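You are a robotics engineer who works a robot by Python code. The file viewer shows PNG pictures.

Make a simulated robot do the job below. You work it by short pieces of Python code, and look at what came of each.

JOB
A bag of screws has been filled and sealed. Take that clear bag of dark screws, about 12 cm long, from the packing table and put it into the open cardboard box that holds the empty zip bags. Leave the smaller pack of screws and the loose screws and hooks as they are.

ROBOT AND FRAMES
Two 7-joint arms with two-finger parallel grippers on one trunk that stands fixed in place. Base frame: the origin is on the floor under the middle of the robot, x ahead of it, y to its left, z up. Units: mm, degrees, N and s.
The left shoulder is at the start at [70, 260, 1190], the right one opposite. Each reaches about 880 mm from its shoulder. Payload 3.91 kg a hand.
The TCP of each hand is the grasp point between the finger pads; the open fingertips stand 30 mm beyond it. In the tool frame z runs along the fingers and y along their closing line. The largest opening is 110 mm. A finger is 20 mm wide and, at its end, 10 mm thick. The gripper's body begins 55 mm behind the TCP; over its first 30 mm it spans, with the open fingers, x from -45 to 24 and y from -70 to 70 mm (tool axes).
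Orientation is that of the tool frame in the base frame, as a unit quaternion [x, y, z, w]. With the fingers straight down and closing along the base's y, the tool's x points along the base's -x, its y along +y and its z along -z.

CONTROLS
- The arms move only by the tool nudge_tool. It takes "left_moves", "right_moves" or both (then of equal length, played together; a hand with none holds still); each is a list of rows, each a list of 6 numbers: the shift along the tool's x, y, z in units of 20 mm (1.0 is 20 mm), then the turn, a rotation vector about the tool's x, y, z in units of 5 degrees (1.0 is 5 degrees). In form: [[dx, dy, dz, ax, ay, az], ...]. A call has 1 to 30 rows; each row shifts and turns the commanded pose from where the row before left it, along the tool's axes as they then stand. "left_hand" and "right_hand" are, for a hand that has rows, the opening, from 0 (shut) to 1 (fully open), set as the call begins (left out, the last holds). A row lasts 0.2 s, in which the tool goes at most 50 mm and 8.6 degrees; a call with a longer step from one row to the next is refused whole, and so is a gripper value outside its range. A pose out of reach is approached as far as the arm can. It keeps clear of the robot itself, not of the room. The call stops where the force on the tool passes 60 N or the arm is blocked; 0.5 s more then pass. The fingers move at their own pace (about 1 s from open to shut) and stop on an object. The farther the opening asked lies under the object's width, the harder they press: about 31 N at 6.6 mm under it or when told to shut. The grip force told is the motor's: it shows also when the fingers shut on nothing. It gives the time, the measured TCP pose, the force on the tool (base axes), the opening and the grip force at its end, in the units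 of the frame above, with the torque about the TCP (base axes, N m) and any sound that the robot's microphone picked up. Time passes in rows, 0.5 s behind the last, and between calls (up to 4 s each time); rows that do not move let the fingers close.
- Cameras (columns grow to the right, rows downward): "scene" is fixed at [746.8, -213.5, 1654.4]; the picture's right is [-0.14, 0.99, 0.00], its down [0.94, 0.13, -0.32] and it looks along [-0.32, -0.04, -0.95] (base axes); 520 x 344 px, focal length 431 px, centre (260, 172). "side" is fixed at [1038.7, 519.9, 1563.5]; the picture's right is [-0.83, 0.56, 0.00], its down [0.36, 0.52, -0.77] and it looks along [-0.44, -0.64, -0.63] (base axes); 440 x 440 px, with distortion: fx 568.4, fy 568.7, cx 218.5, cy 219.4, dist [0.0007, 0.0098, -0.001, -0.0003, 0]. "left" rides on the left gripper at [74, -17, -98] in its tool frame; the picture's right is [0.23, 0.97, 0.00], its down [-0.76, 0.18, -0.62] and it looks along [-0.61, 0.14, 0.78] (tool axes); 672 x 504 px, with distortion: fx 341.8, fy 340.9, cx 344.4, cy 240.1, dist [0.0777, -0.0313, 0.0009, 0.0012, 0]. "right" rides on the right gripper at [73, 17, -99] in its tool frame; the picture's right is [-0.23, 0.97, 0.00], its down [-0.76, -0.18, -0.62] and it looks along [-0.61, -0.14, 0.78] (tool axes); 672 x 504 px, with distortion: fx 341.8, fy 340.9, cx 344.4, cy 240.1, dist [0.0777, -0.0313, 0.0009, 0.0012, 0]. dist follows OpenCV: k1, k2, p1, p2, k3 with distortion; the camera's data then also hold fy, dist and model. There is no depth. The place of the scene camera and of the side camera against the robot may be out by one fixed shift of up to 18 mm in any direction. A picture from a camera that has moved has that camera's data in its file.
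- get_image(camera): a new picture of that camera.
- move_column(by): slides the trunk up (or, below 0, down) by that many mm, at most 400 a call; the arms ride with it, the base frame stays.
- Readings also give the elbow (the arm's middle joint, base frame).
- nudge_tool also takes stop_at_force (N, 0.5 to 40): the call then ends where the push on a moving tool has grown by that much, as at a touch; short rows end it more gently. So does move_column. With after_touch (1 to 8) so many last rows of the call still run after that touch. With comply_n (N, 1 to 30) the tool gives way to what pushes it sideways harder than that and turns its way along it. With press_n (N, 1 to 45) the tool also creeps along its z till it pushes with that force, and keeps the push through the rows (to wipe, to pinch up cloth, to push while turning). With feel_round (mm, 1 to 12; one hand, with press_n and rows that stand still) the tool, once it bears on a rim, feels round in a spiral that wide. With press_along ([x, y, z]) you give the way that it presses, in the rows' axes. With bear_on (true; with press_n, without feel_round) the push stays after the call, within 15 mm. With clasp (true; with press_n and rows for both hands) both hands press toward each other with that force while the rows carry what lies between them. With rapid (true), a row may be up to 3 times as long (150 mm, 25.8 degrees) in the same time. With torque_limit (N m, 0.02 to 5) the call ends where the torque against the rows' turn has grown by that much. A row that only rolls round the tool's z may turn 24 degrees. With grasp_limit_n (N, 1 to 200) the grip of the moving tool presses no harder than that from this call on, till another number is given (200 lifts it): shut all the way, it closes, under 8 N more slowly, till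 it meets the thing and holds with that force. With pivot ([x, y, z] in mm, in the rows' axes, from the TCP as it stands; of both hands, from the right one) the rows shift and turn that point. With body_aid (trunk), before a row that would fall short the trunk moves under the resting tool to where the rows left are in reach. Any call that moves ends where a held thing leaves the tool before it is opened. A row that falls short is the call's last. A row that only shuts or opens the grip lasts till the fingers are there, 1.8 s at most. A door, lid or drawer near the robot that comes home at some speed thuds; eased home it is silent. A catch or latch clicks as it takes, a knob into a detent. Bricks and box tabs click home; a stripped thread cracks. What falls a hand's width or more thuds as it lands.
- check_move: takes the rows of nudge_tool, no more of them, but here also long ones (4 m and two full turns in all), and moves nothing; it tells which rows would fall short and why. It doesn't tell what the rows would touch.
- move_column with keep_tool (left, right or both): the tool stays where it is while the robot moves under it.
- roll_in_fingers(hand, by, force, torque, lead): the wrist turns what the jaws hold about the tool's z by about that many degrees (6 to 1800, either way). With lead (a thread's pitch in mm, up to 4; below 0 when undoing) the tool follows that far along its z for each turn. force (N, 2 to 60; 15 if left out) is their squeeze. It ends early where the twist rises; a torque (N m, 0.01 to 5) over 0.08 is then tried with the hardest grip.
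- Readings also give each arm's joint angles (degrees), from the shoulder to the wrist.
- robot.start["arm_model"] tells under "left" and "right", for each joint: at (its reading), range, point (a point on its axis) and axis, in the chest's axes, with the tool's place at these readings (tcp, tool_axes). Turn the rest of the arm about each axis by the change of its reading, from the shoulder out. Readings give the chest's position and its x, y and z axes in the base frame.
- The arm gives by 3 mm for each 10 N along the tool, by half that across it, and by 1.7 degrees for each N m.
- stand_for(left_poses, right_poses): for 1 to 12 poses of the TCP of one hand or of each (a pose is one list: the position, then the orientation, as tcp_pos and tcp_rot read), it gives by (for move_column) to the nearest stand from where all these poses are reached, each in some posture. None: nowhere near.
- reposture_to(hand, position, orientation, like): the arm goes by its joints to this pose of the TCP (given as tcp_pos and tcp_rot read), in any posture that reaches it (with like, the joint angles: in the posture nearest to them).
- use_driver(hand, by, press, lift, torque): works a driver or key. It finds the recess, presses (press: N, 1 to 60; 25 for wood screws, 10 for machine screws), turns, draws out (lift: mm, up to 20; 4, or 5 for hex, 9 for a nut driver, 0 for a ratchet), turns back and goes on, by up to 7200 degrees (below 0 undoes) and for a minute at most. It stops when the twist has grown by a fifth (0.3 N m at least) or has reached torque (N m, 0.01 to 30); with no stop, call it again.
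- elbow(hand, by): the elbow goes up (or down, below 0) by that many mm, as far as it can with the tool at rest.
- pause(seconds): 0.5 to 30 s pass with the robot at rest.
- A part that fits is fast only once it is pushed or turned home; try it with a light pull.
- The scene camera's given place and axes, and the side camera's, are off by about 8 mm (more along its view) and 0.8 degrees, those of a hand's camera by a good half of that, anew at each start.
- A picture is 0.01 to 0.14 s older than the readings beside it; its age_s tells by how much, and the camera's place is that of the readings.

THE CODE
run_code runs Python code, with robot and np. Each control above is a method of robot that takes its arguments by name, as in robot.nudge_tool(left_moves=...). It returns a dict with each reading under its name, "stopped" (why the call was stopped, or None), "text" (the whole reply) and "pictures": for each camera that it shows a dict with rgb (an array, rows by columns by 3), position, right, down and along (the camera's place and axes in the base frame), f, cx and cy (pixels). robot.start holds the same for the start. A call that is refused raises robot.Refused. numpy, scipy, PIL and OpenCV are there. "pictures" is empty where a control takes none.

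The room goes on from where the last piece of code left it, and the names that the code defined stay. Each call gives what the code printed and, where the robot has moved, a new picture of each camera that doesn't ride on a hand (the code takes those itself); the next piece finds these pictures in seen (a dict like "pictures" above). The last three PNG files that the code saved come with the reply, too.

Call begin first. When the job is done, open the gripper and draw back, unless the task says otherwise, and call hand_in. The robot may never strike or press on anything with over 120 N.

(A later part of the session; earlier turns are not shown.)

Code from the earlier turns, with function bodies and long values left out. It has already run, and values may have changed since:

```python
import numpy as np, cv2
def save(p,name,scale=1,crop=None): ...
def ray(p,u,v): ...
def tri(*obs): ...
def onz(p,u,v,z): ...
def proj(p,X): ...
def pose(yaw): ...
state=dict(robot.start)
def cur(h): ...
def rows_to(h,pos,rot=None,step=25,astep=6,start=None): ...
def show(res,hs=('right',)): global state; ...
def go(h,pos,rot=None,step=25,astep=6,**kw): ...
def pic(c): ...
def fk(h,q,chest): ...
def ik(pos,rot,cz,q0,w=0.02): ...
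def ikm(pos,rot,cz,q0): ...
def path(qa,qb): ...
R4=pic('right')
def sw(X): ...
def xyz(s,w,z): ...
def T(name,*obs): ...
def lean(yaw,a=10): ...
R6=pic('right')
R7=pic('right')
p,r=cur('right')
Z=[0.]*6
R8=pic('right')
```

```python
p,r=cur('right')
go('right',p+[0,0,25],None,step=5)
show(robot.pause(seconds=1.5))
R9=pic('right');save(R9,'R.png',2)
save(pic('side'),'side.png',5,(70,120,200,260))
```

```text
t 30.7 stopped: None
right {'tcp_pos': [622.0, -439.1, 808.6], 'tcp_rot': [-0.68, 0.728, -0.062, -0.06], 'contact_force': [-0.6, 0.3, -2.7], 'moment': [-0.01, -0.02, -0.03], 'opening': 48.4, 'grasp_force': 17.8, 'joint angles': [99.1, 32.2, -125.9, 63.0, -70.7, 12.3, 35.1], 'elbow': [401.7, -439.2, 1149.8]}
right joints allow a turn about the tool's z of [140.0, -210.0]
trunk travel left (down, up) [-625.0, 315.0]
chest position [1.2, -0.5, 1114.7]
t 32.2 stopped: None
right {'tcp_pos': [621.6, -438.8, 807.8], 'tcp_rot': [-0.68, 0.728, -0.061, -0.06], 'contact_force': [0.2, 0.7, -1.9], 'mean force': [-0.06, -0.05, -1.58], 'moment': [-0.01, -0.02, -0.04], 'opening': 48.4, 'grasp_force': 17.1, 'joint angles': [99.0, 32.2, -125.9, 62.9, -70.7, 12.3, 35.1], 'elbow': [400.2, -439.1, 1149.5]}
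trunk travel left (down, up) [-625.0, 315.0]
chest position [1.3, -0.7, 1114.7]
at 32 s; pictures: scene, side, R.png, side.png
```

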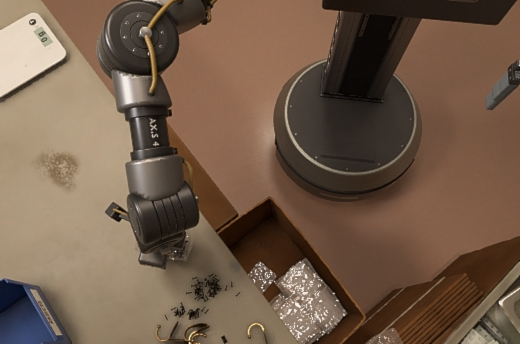

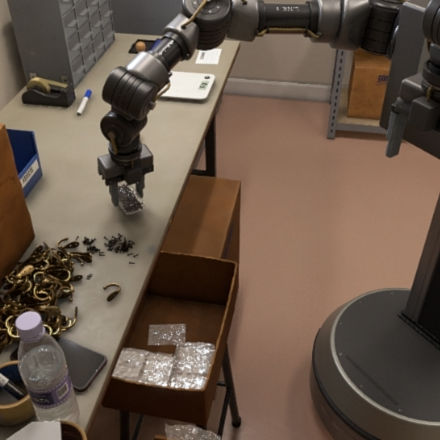

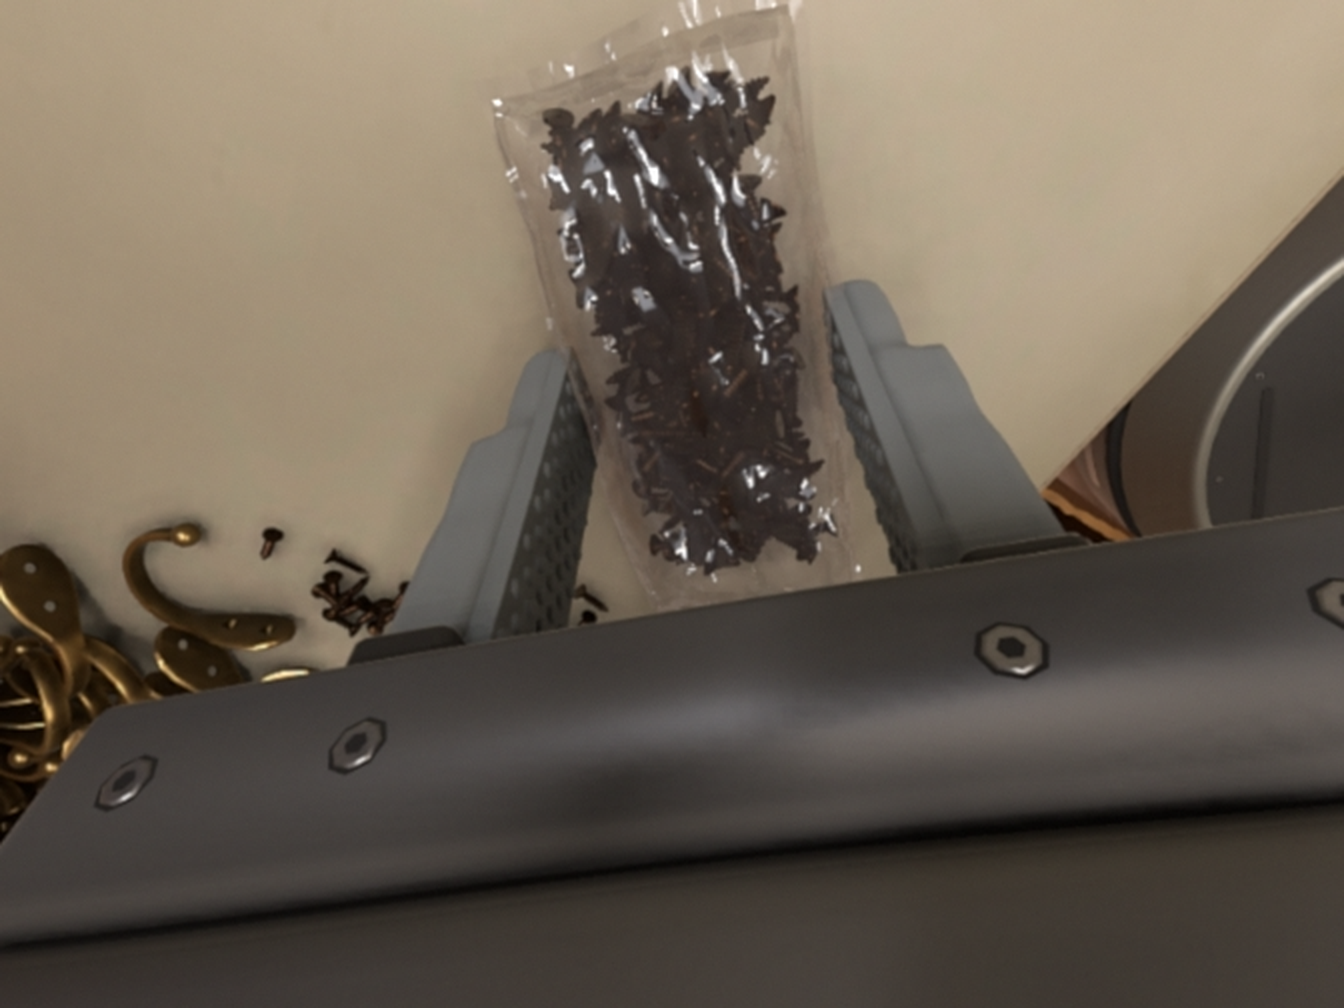

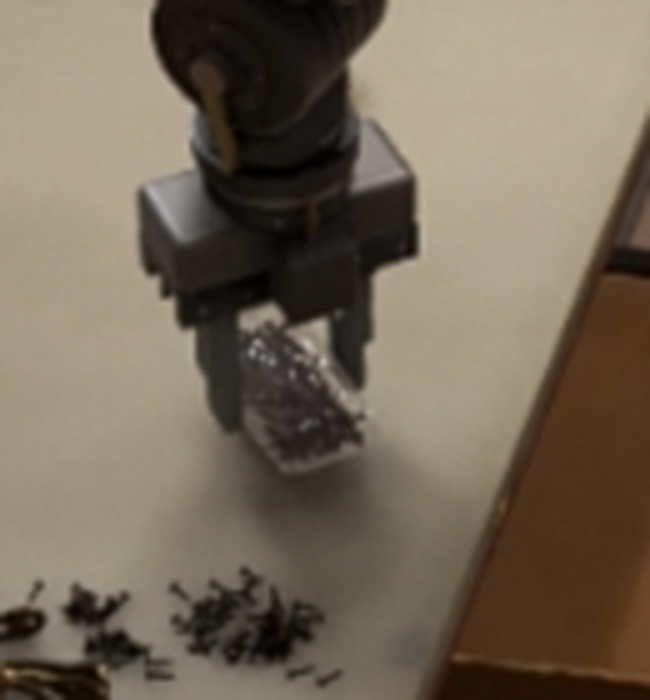

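```python
p,r=cur('right')
go('right',p+[0,0,40],None,step=10)
tgt=xyz(243,566,848)
print(robot.check_move(right_moves=rows_to('right',tgt,lean(45),step=14))['text'])
go('right',tgt,lean(45),step=14)
q=np.array(state['right_joint angles'])
for z,cz in ((848,1110),(700,1000),(620,920),(548,860),(548,900)):
    qq,e=ik(xyz(243,566,z),lean(45),cz,q)
    print(z,cz,qq.round(),round(e,1),[tuple(sw(x)) for x in fk('right',qq,np.array([0,0,cz]))[2][3:]])
R10=pic('right');save(R10,'R.png',2)
```

```text
t 33.4 stopped: None
right {'tcp_pos': [621.5, -439.3, 849.9], 'tcp_rot': [-0.68, 0.728, -0.061, -0.06], 'contact_force': [0.2, 0.6, -1.9], 'moment': [0.02, 0.0, 0.01], 'opening': 48.4, 'grasp_force': 17.8, 'joint angles': [103.4, 32.8, -125.2, 64.4, -74.8, 13.6, 34.3], 'elbow': [396.4, -444.4, 1174.7]}
right joints allow a turn about the tool's z of [140.0, -210.0]
trunk travel left (down, up) [-625.0, 315.0]
chest position [1.3, -0.8, 1114.7]
every row is in reach
t 37.0 stopped: None
right {'tcp_pos': [570.1, -227.0, 844.5], 'tcp_rot': [-0.385, 0.919, -0.037, -0.081], 'contact_force': [-0.4, -0.3, -1.7], 'moment': [-0.01, 0.0, 0.01], 'opening': 48.4, 'grasp_force': 17.8, 'joint angles': [103.8, 16.7, -121.3, 80.5, -75.6, 20.2, 105.1], 'elbow': [434.5, -343.3, 1186.5]}
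right joints allow a turn about the tool's z of [70.0, -290.0]
trunk travel left (down, up) [-625.0, 315.0]
chest position [1.2, -0.2, 1115.1]
848 1110 [ 105.   17. -121.   80.  -76.   21.  105.] 0.0 [(np.float64(62.0), np.float64(548.0), np.float64(1188.0)), (np.float64(282.0), np.float64(539.0), np.float64(1108.0)), (np.float64(276.0), np.float64(566.0), np.float64(1035.0)), (np.float64(266.0), np.float64(566.0), np.float64(981.0))]
700 1000 [ 101.   16. -122.   78.  -73.   19.  105.] 0.0 [(np.float64(67.0), np.float64(550.0), np.float64(1053.0)), (np.float64(283.0), np.float64(542.0), np.float64(961.0)), (np.float64(276.0), np.float64(566.0), np.float64(887.0)), (np.float64(266.0), np.float64(566.0), np.float64(833.0))]
620 920 [ 101.   16. -122.   78.  -73.   19.  105.] 0.0 [(np.float64(67.0), np.float64(550.0), np.float64(973.0)), (np.float64(283.0), np.float64(542.0), np.float64(881.0)), (np.float64(276.0), np.float64(566.0), np.float64(807.0)), (np.float64(266.0), np.float64(566.0), np.float64(753.0))]
548 860 [  99.   16. -123.   78.  -72.   18.  105.] 0.0 [(np.float64(69.0), np.float64(550.0), np.float64(905.0)), (np.float64(283.0), np.float64(543.0), np.float64(809.0)), (np.float64(276.0), np.float64(566.0), np.float64(735.0)), (np.float64(266.0), np.float64(566.0), np.float64(681.0))]
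548 900 [  95.   15. -124.   75.  -70.   16.  104.] 0.0 [(np.float64(76.0), np.float64(549.0), np.float64(917.0)), (np.float64(284.0), np.float64(546.0), np.float64(810.0)), (np.float64(276.0), np.float64(566.0), np.float64(735.0)), (np.float64(266.0), np.float64(566.0), np.float64(681.0))]
at 37 s; pictures: scene, side, R.png
```

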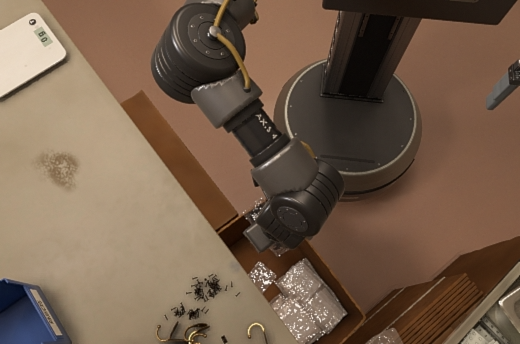

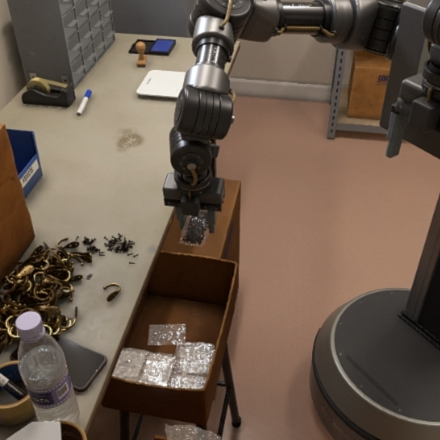

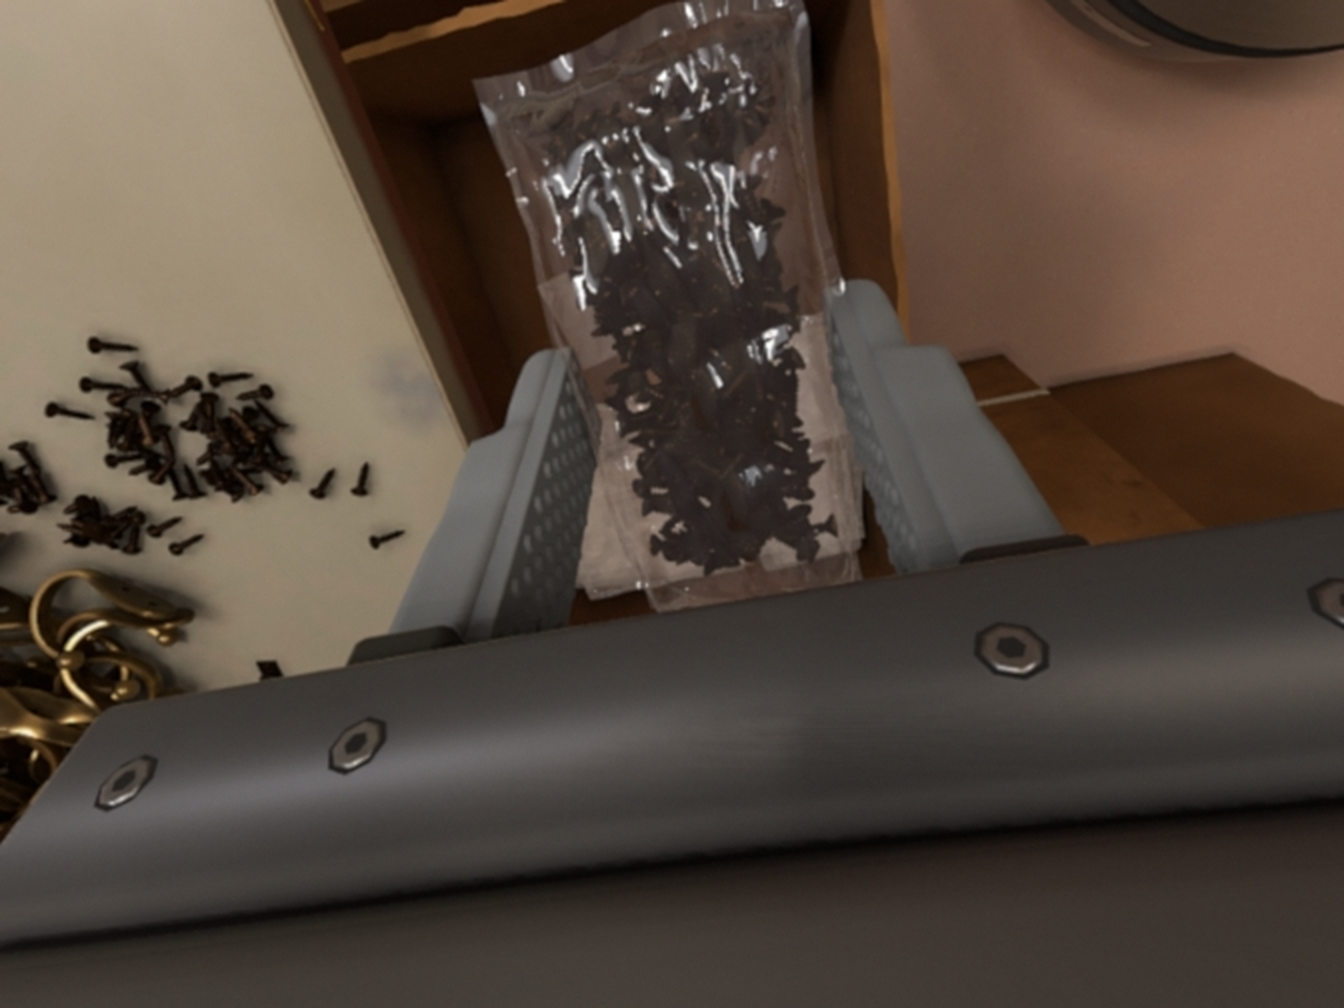

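```python
go('right',xyz(243,567,840),lean(45),step=5)
show(robot.move_column(by=-130,stop_at_force=4))
print(sw(cur('right')[0]))
R11=pic('right');save(R11,'R.png',2)
save(pic('side'),'side.png',4,(90,130,290,400))
save(pic('scene'),'scene.png',4,(170,130,390,344))
```

```text
t 37.7 stopped: None
right {'tcp_pos': [574.1, -230.7, 839.3], 'tcp_rot': [-0.381, 0.921, -0.031, -0.082], 'contact_force': [0.6, 0.0, -2.4], 'moment': [0.02, -0.02, -0.02], 'opening': 48.4, 'grasp_force': 17.3, 'joint angles': [103.2, 16.8, -121.5, 79.0, -75.1, 20.5, 104.3], 'elbow': [434.9, -345.9, 1181.9]}
right joints allow a turn about the tool's z of [70.0, -290.0]
trunk travel left (down, up) [-625.0, 315.0]
chest position [1.4, -0.7, 1115.1]
t 46.3 stopped: None
right {'tcp_pos': [571.7, -230.3, 711.6], 'tcp_rot': [-0.381, 0.921, -0.032, -0.081], 'contact_force': [0.0, 0.0, -1.8], 'moment': [0.03, -0.04, 0.03], 'opening': 48.4, 'grasp_force': 17.6, 'joint angles': [103.7, 16.6, -122.7, 79.4, -74.1, 21.1, 104.8], 'elbow': [431.3, -343.6, 1055.7]}
trunk travel left (down, up) [-495.0, 445.0]
chest position [1.2, -0.2, 987.3]
[241. 567. 712.]
at 46 s; pictures: scene, side, R.png, side.png, scene.png
```

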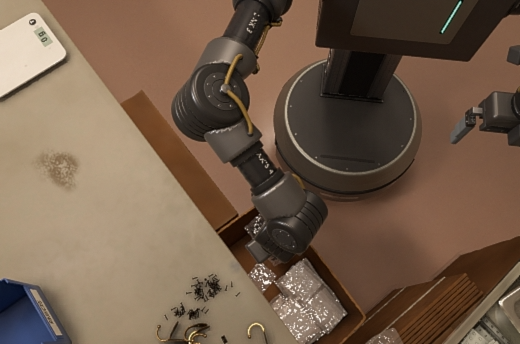

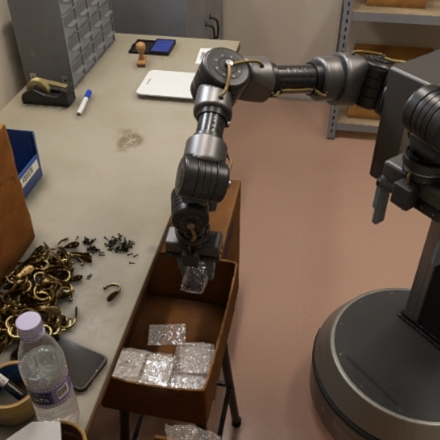

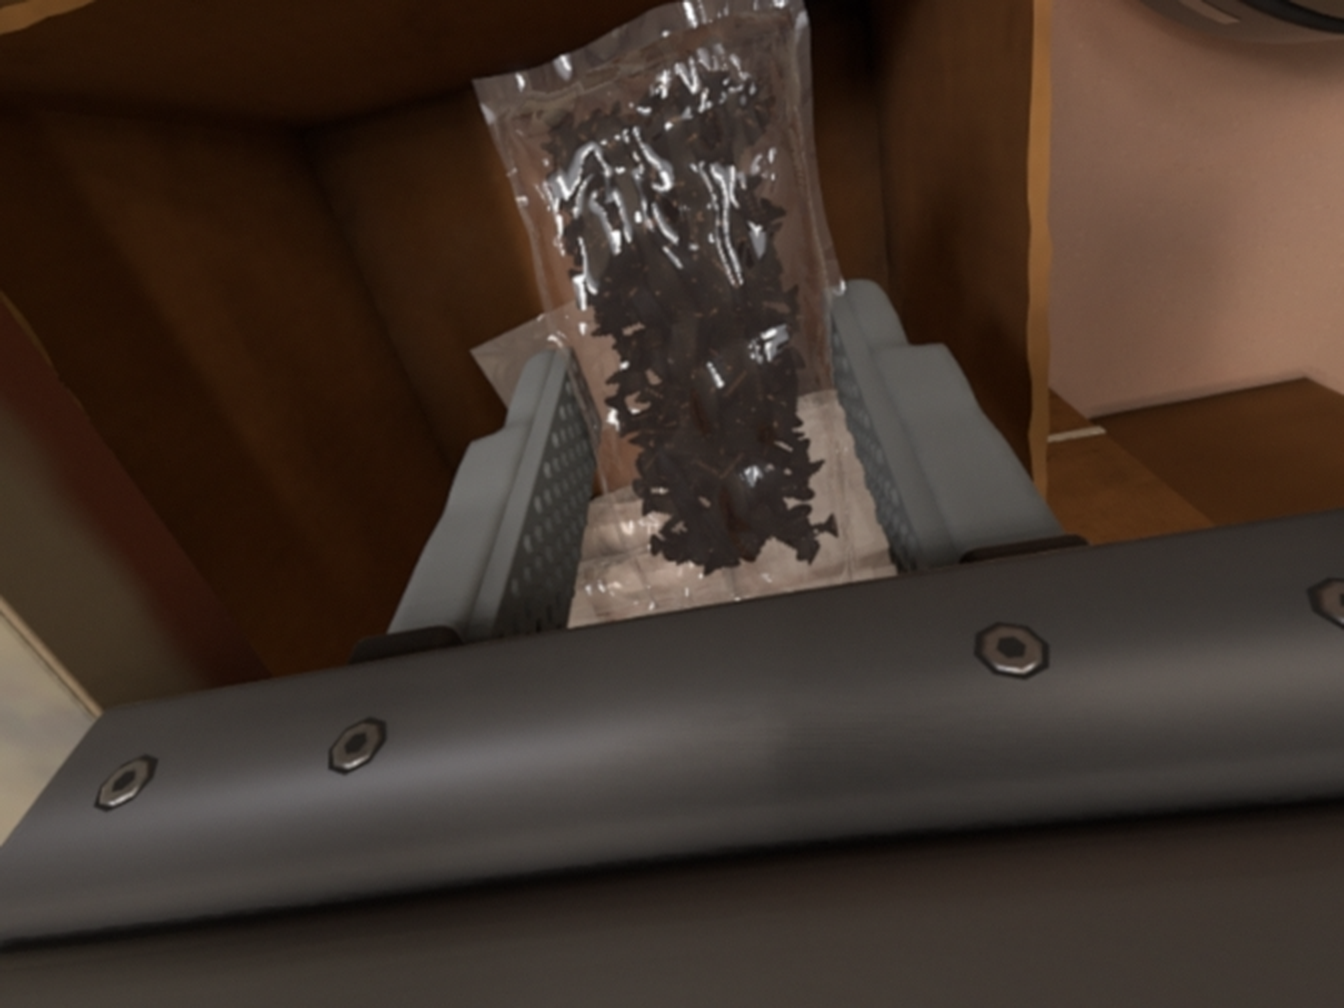

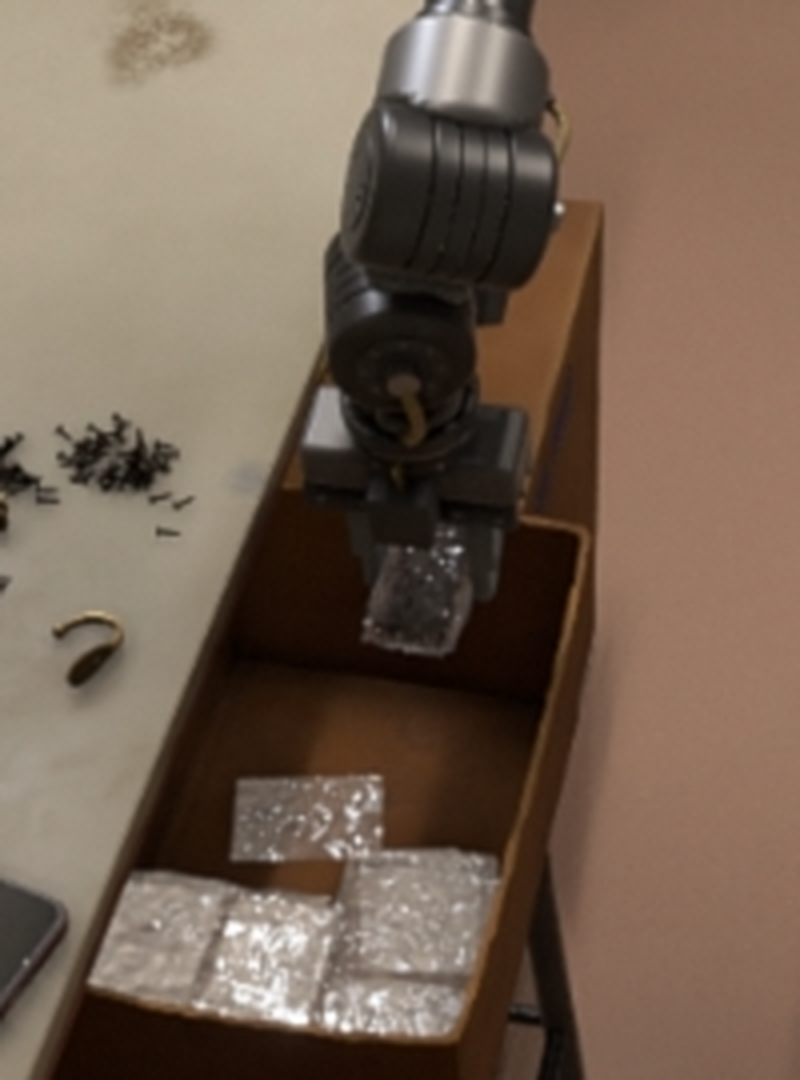

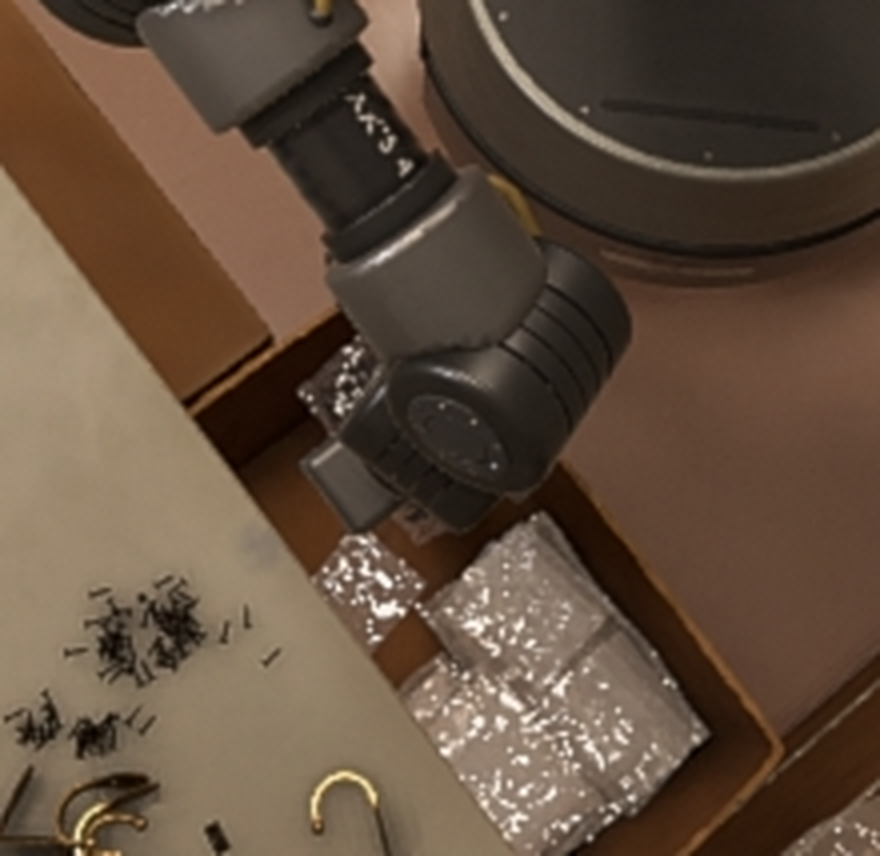

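```python
print('near rim inner',[sw(onz(R11,u/2,v/2,650)) for u,v in [(1033,10),(1029,250),(1031,470)]])
print('end rim',sw(onz(R11,5,15,650)),'floor corner',sw(onz(R11,305/2,130/2,515)),sw(onz(R11,470/2,85/2,515)),'stack',sw(onz(R11,835/2,390/2,525)))
print('table',sw(onz(R11,0,598/2,750)),sw(onz(R11,50,712/2,750)))
show(robot.move_column(by=-95,stop_at_force=4))
print(sw(cur('right')[0]))
R12=pic('right');save(R12,'R.png',2)
save(pic('side'),'side.png',4,(90,160,290,400))
save(pic('scene'),'scene.png',4,(170,130,390,344))
```

```text
near rim inner [array([188., 488., 650.]), array([235., 488., 650.]), array([295., 487., 650.])]
end rim [145. 694. 650.] floor corner [164. 714. 515.] [163. 644. 515.] stack [313. 523. 525.]
table [224. 655. 750.] [246. 656. 750.]
t 53.0 stopped: None
right {'tcp_pos': [574.0, -231.8, 615.2], 'tcp_rot': [-0.381, 0.921, -0.032, -0.081], 'contact_force': [-0.2, 0.1, -1.5], 'moment': [0.0, -0.02, 0.04], 'opening': 48.4, 'grasp_force': 17.1, 'joint angles': [103.8, 16.7, -122.6, 79.6, -74.1, 21.1, 104.9], 'elbow': [434.2, -347.2, 965.5]}
trunk travel left (down, up) [-400.0, 540.0]
chest position [0.3, -0.7, 890.0]
[242. 570. 615.]
at 53 s; pictures: scene, side, R.png, side.png, scene.png
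```

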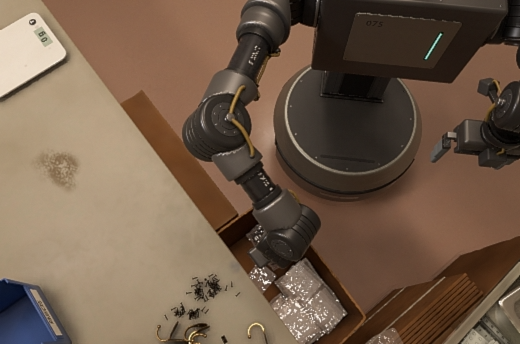

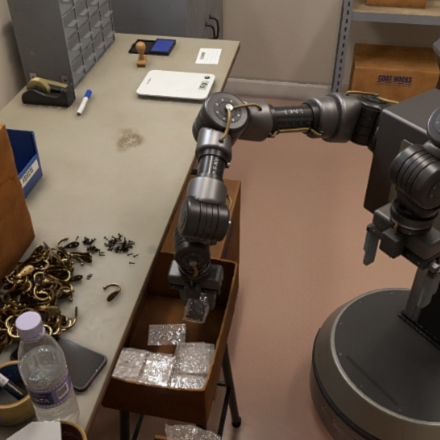

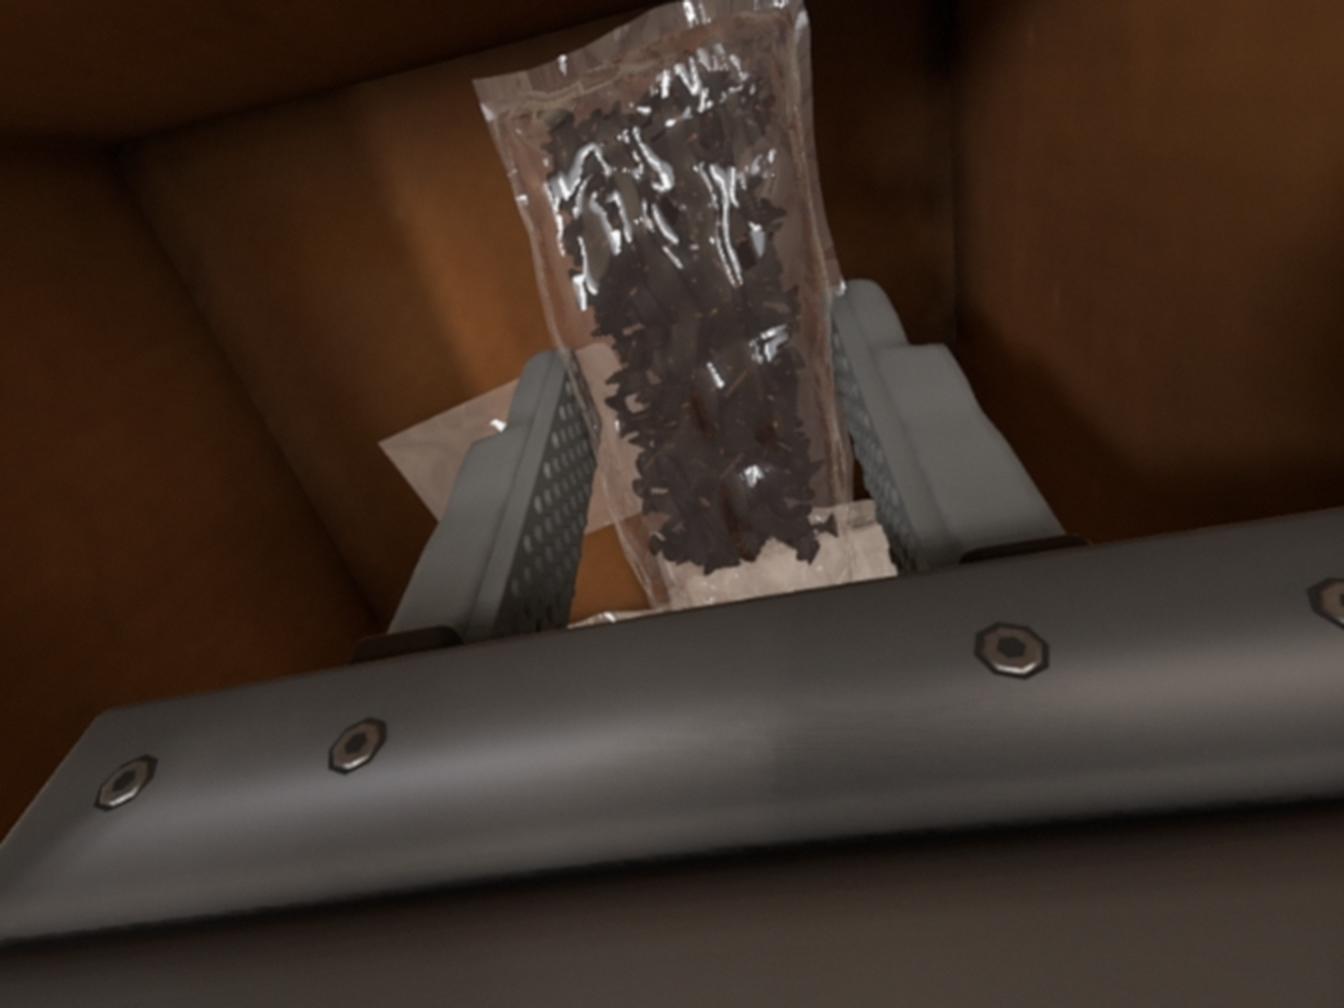

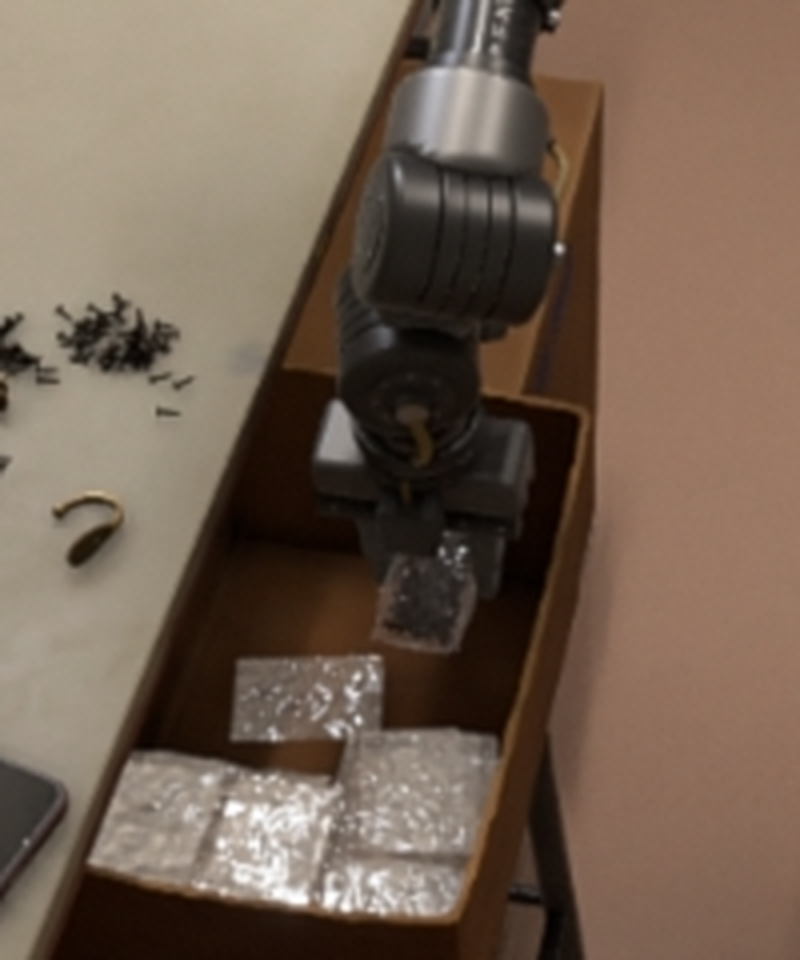

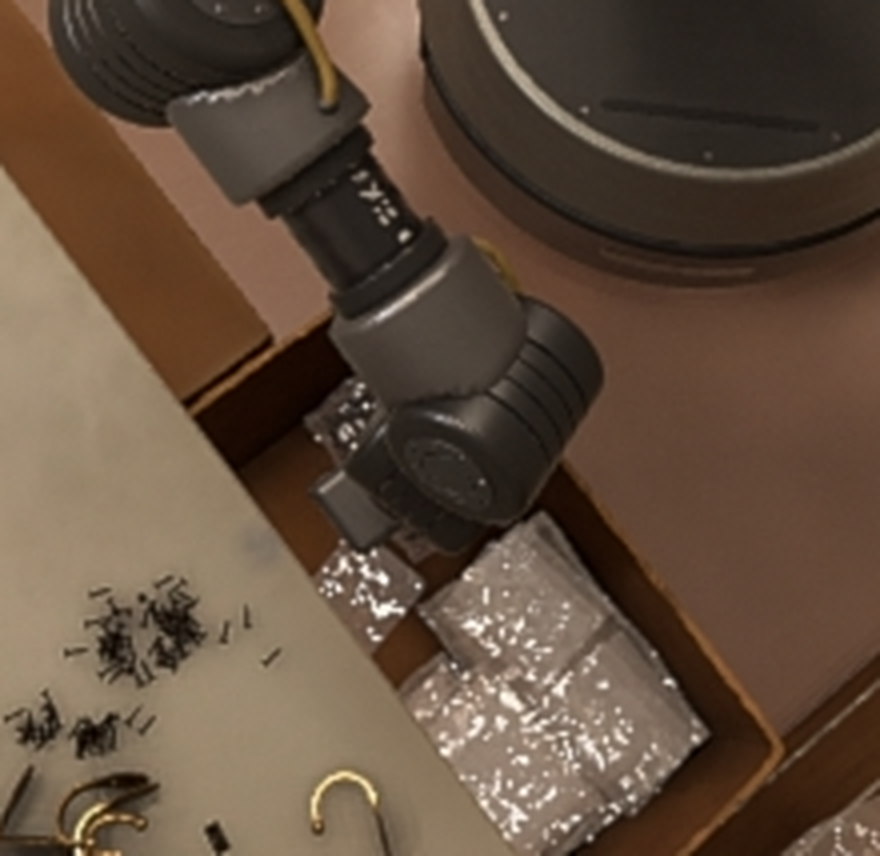

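```python
T('zipD',(R12,378,442),(R11,470,350),(R4,570,290))
T('floor corner',(R12,122,152),(R11,305,130))
go('right',xyz(243,566,575),lean(45),step=4,stop_at_force=4)
print(sw(cur('right')[0]))
if state['stopped'] is None:
    p,r=cur('right')
    go('right',[p[0],p[1],535],None,step=1.5,stop_at_force=2.5)
    print(sw(cur('right')[0]))
show(robot.pause(seconds=1))
R13=pic('right');save(R13,'R.png',2)
save(pic('side'),'side.png',4,(90,160,290,400))
```

```text
zipD [ 664.9 -297.7  522.6] [260. 681. 523.] [0.8, 0.6, 0.6]
floor corner [ 620.8 -388.2  516.2] [164. 713. 516.] [0.4, 0.4]
t 55.5 stopped: None
right {'tcp_pos': [573.6, -227.7, 573.3], 'tcp_rot': [-0.381, 0.921, -0.032, -0.081], 'contact_force': [0.4, 0.5, -1.8], 'moment': [-0.01, 0.01, 0.02], 'opening': 48.4, 'grasp_force': 17.9, 'joint angles': [99.3, 15.9, -123.1, 77.4, -71.8, 18.1, 104.9], 'elbow': [437.3, -338.6, 934.0]}
right joints allow a turn about the tool's z of [70.0, -290.0]
trunk travel left (down, up) [-400.0, 540.0]
chest position [0.4, -0.7, 890.0]
[245. 567. 573.]
t 59.3 stopped: stopped in row 16 (right hand): the force on the tool changed by as much as was asked; the commanded pose now lies on the row's line, as far along as the tool got
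right {'tcp_pos': [571.7, -227.8, 554.9], 'tcp_rot': [-0.381, 0.921, -0.032, -0.081], 'contact_force': [0.0, -0.8, -1.4], 'moment': [0.01, -0.02, -0.02], 'opening': 48.4, 'grasp_force': 17.7, 'joint angles': [96.9, 15.6, -123.3, 76.0, -70.6, 16.7, 104.5], 'elbow': [438.6, -336.9, 919.2]}
right joints allow a turn about the tool's z of [70.0, -290.0]
trunk travel left (down, up) [-401.0, 539.0]
chest position [0.2, -0.6, 890.0]
stopped in row 16 (right hand) the force on the tool changed by as much as was asked; the commanded pose now lies on the row's line, as far along as the tool got
[243. 565. 555.]
t 60.3 stopped: None
right {'tcp_pos': [571.7, -227.7, 554.8], 'tcp_rot': [-0.381, 0.921, -0.032, -0.081], 'contact_force': [-0.1, -0.1, -1.4], 'mean force': [0.06, 0.04, -1.77], 'moment': [0.03, -0.03, 0.01], 'opening': 48.4, 'grasp_force': 17.7, 'joint angles': [96.9, 15.6, -123.3, 76.0, -70.6, 16.7, 104.5], 'elbow': [438.6, -336.9, 919.2]}
trunk travel left (down, up) [-401.0, 539.0]
chest position [0.3, -0.7, 890.0]
at 60 s; pictures: scene, side, R.png, side.png
```

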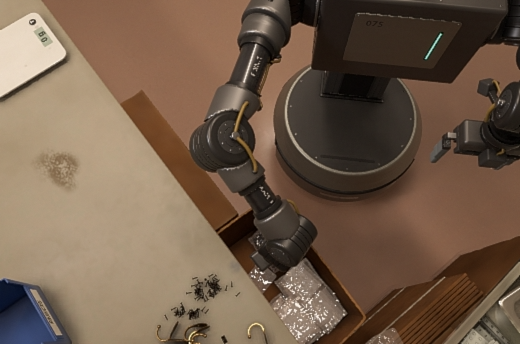

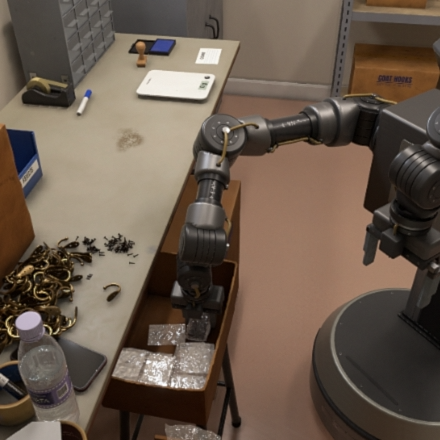

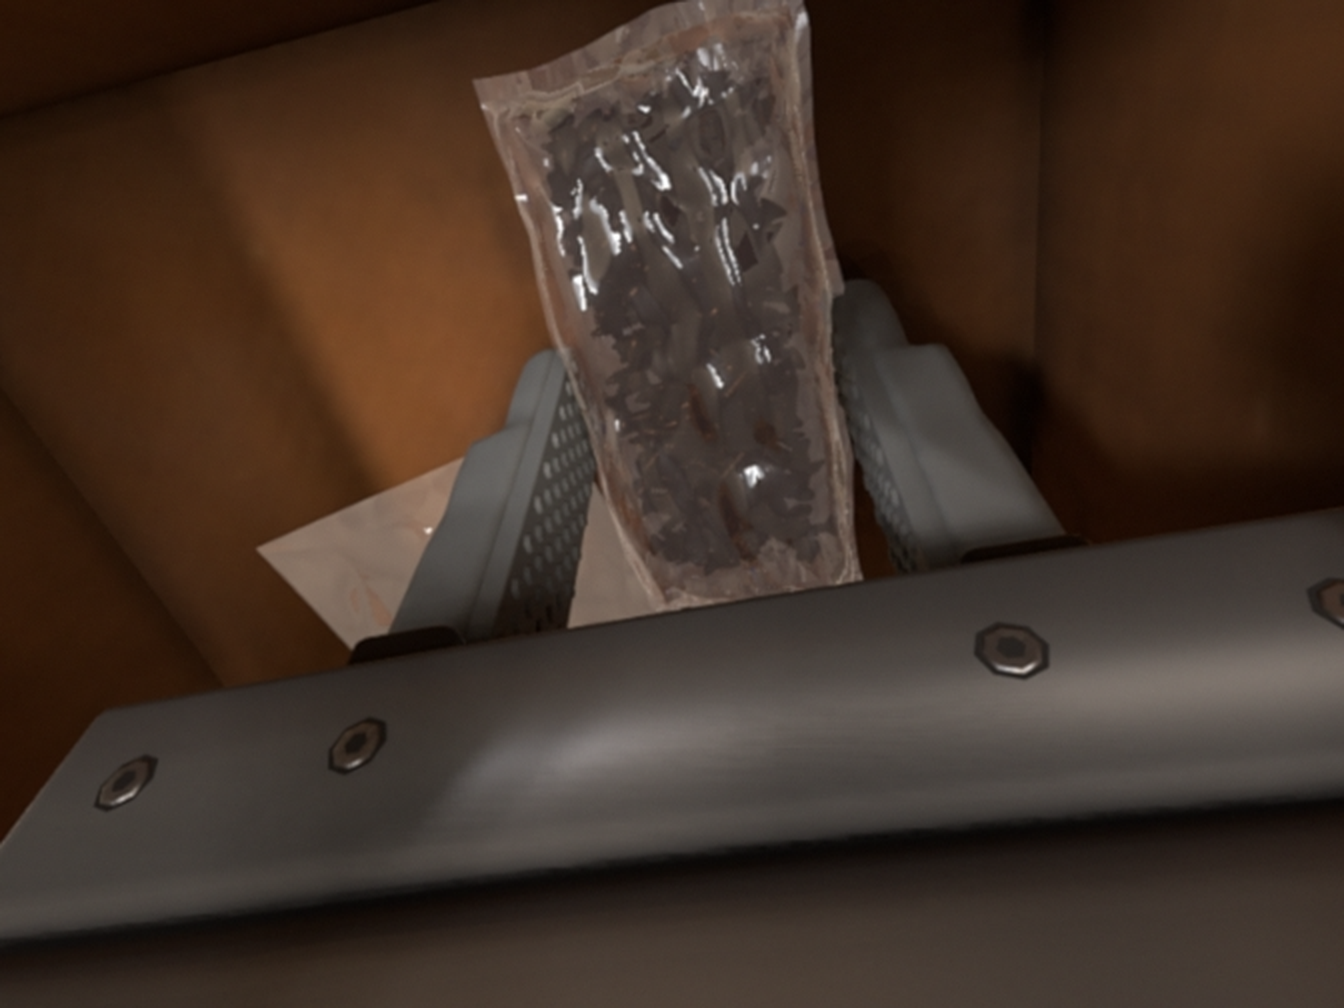

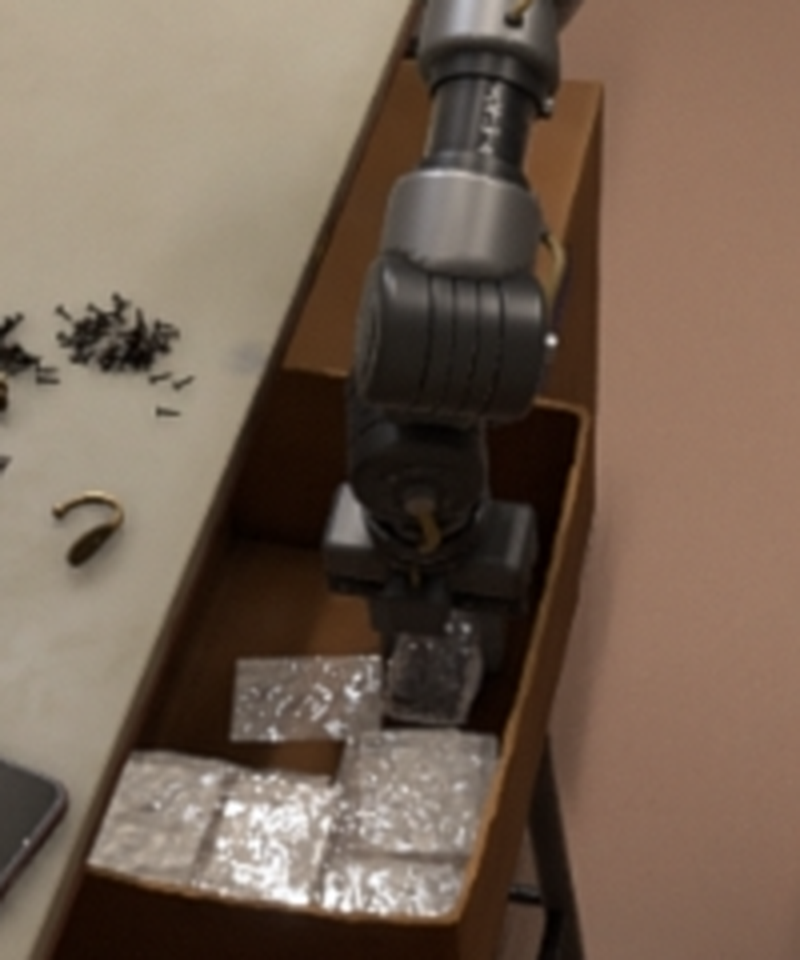

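```python
r=cur('right')[1]
d=[float(x) for x in r.inv().apply([0,0,-1.0])/20]+[0.,0.,0.]
show(robot.nudge_tool(right_moves=[d,d,Z,Z,Z,Z]))
```

```text
t 61.5 stopped: None
right {'tcp_pos': [571.8, -227.7, 554.6], 'tcp_rot': [-0.38, 0.921, -0.033, -0.08], 'contact_force': [-0.8, 0.1, 3.9], 'mean force': [-1.09, -0.23, 2.86], 'moment': [-0.05, -0.04, 0.02], 'opening': 48.4, 'grasp_force': 18.0, 'joint angles': [96.8, 15.5, -123.3, 76.0, -70.6, 16.5, 104.6], 'elbow': [440.6, -333.6, 919.2]}
right joints allow a turn about the tool's z of [70.0, -290.0]
trunk travel left (down, up) [-401.0, 539.0]
chest position [-0.1, -0.5, 890.0]
at 62 s; pictures: scene, side
```

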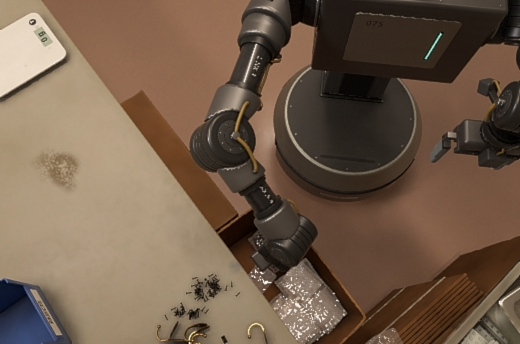

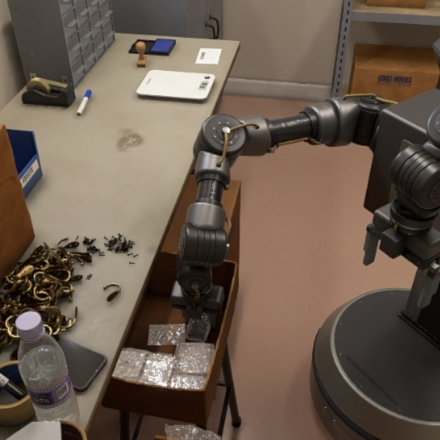

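```python
show(robot.nudge_tool(right_moves=[Z]*5,right_hand=0.64))
p,r=cur('right')
go('right',p+[0,0,40],None,step=4,stop_at_force=5)
print(sw(cur('right')[0]))
R14=pic('right');save(R14,'R.png',2)
```

```text
t 63.8 stopped: None
right {'tcp_pos': [572.1, -227.8, 554.6], 'tcp_rot': [-0.381, 0.92, -0.032, -0.081], 'contact_force': [-0.9, 0.2, 0.6], 'mean force': [0.17, 0.15, -0.09], 'moment': [0.05, 0.05, 0.01], 'opening': 70.4, 'grasp_force': 0.0, 'joint angles': [96.8, 15.5, -123.3, 75.8, -70.6, 16.7, 104.3], 'elbow': [440.6, -333.6, 919.2]}
right joints allow a turn about the tool's z of [70.0, -290.0]
trunk travel left (down, up) [-401.0, 539.0]
chest position [0.2, -0.6, 890.0]
t 66.3 stopped: None
right {'tcp_pos': [571.1, -226.9, 591.7], 'tcp_rot': [-0.381, 0.921, -0.031, -0.081], 'contact_force': [0.5, -0.1, -0.4], 'moment': [0.0, -0.02, -0.01], 'opening': 70.4, 'grasp_force': 0.1, 'joint angles': [100.6, 16.5, -121.5, 78.5, -73.8, 18.4, 104.8], 'elbow': [438.1, -340.9, 943.7]}
right joints allow a turn about the tool's z of [70.0, -290.0]
trunk travel left (down, up) [-401.0, 539.0]
chest position [0.2, -0.6, 890.0]
[243. 564. 592.]
at 66 s; pictures: scene, side, R.png
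```

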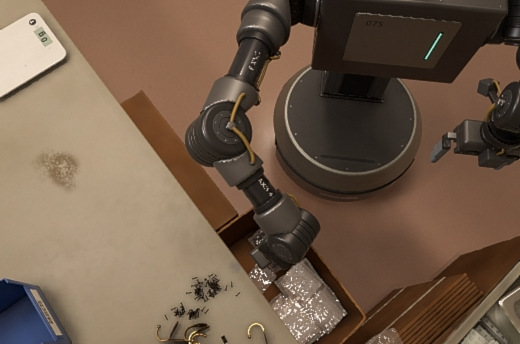

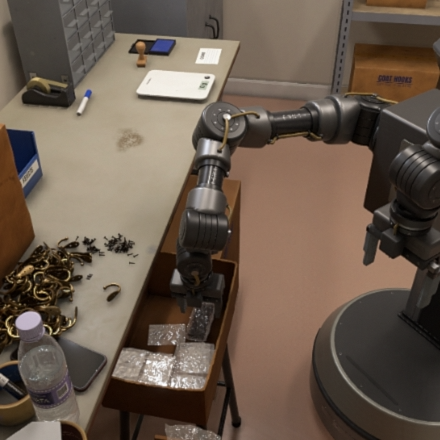

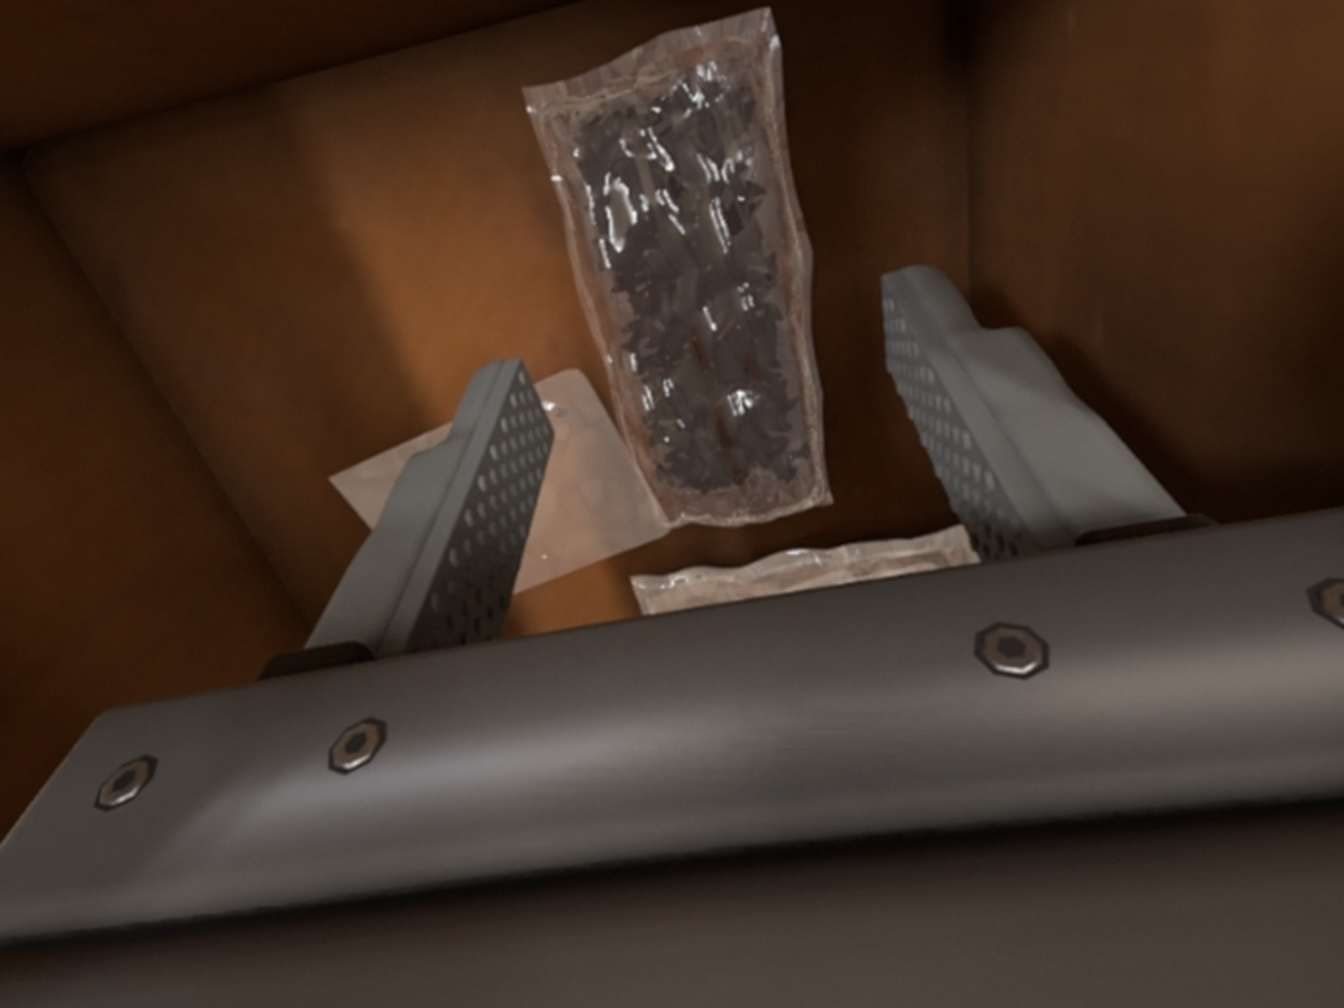

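```python
show(robot.move_column(by=290,stop_at_force=5))
print(sw(cur('right')[0]))
if state['stopped'] is None:
    tgt=[490,-310,940]
    print(robot.check_move(right_moves=rows_to('right',tgt,pose(45)))['text'])
    go('right',tgt,pose(45),step=20,right_hand=1.0)
R15=pic('right');save(R15,'R.png',2)
save(pic('side'),'side.png',2.5)
save(pic('scene'),'scene.png',2.5)
```

```text
t 84.9 stopped: None
right {'tcp_pos': [572.0, -227.2, 880.4], 'tcp_rot': [-0.381, 0.92, -0.032, -0.081], 'contact_force': [0.4, -0.1, -0.1], 'moment': [-0.02, -0.02, 0.01], 'opening': 70.4, 'grasp_force': 0.0, 'joint angles': [101.0, 16.4, -122.3, 78.6, -73.1, 19.0, 105.0], 'elbow': [436.3, -340.9, 1233.1]}
trunk travel left (down, up) [-691.0, 249.0]
chest position [0.6, -0.6, 1178.0]
[244. 565. 880.]
every row is in reach
t 86.8 stopped: None
right {'tcp_pos': [487.9, -310.5, 938.8], 'tcp_rot': [-0.382, 0.924, -0.002, 0.0], 'contact_force': [0.5, 0.7, -0.1], 'moment': [0.01, -0.01, 0.04], 'opening': 110.0, 'grasp_force': 0.0, 'joint angles': [110.3, 42.4, -116.7, 112.3, -72.9, 8.9, 112.9], 'elbow': [353.5, -494.6, 1271.2]}
right joints allow a turn about the tool's z of [60.0, -290.0]
trunk travel left (down, up) [-691.0, 249.0]
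chest position [0.5, -0.8, 1178.0]
at 87 s; pictures: scene, side, R.png, side.png, scene.png
```

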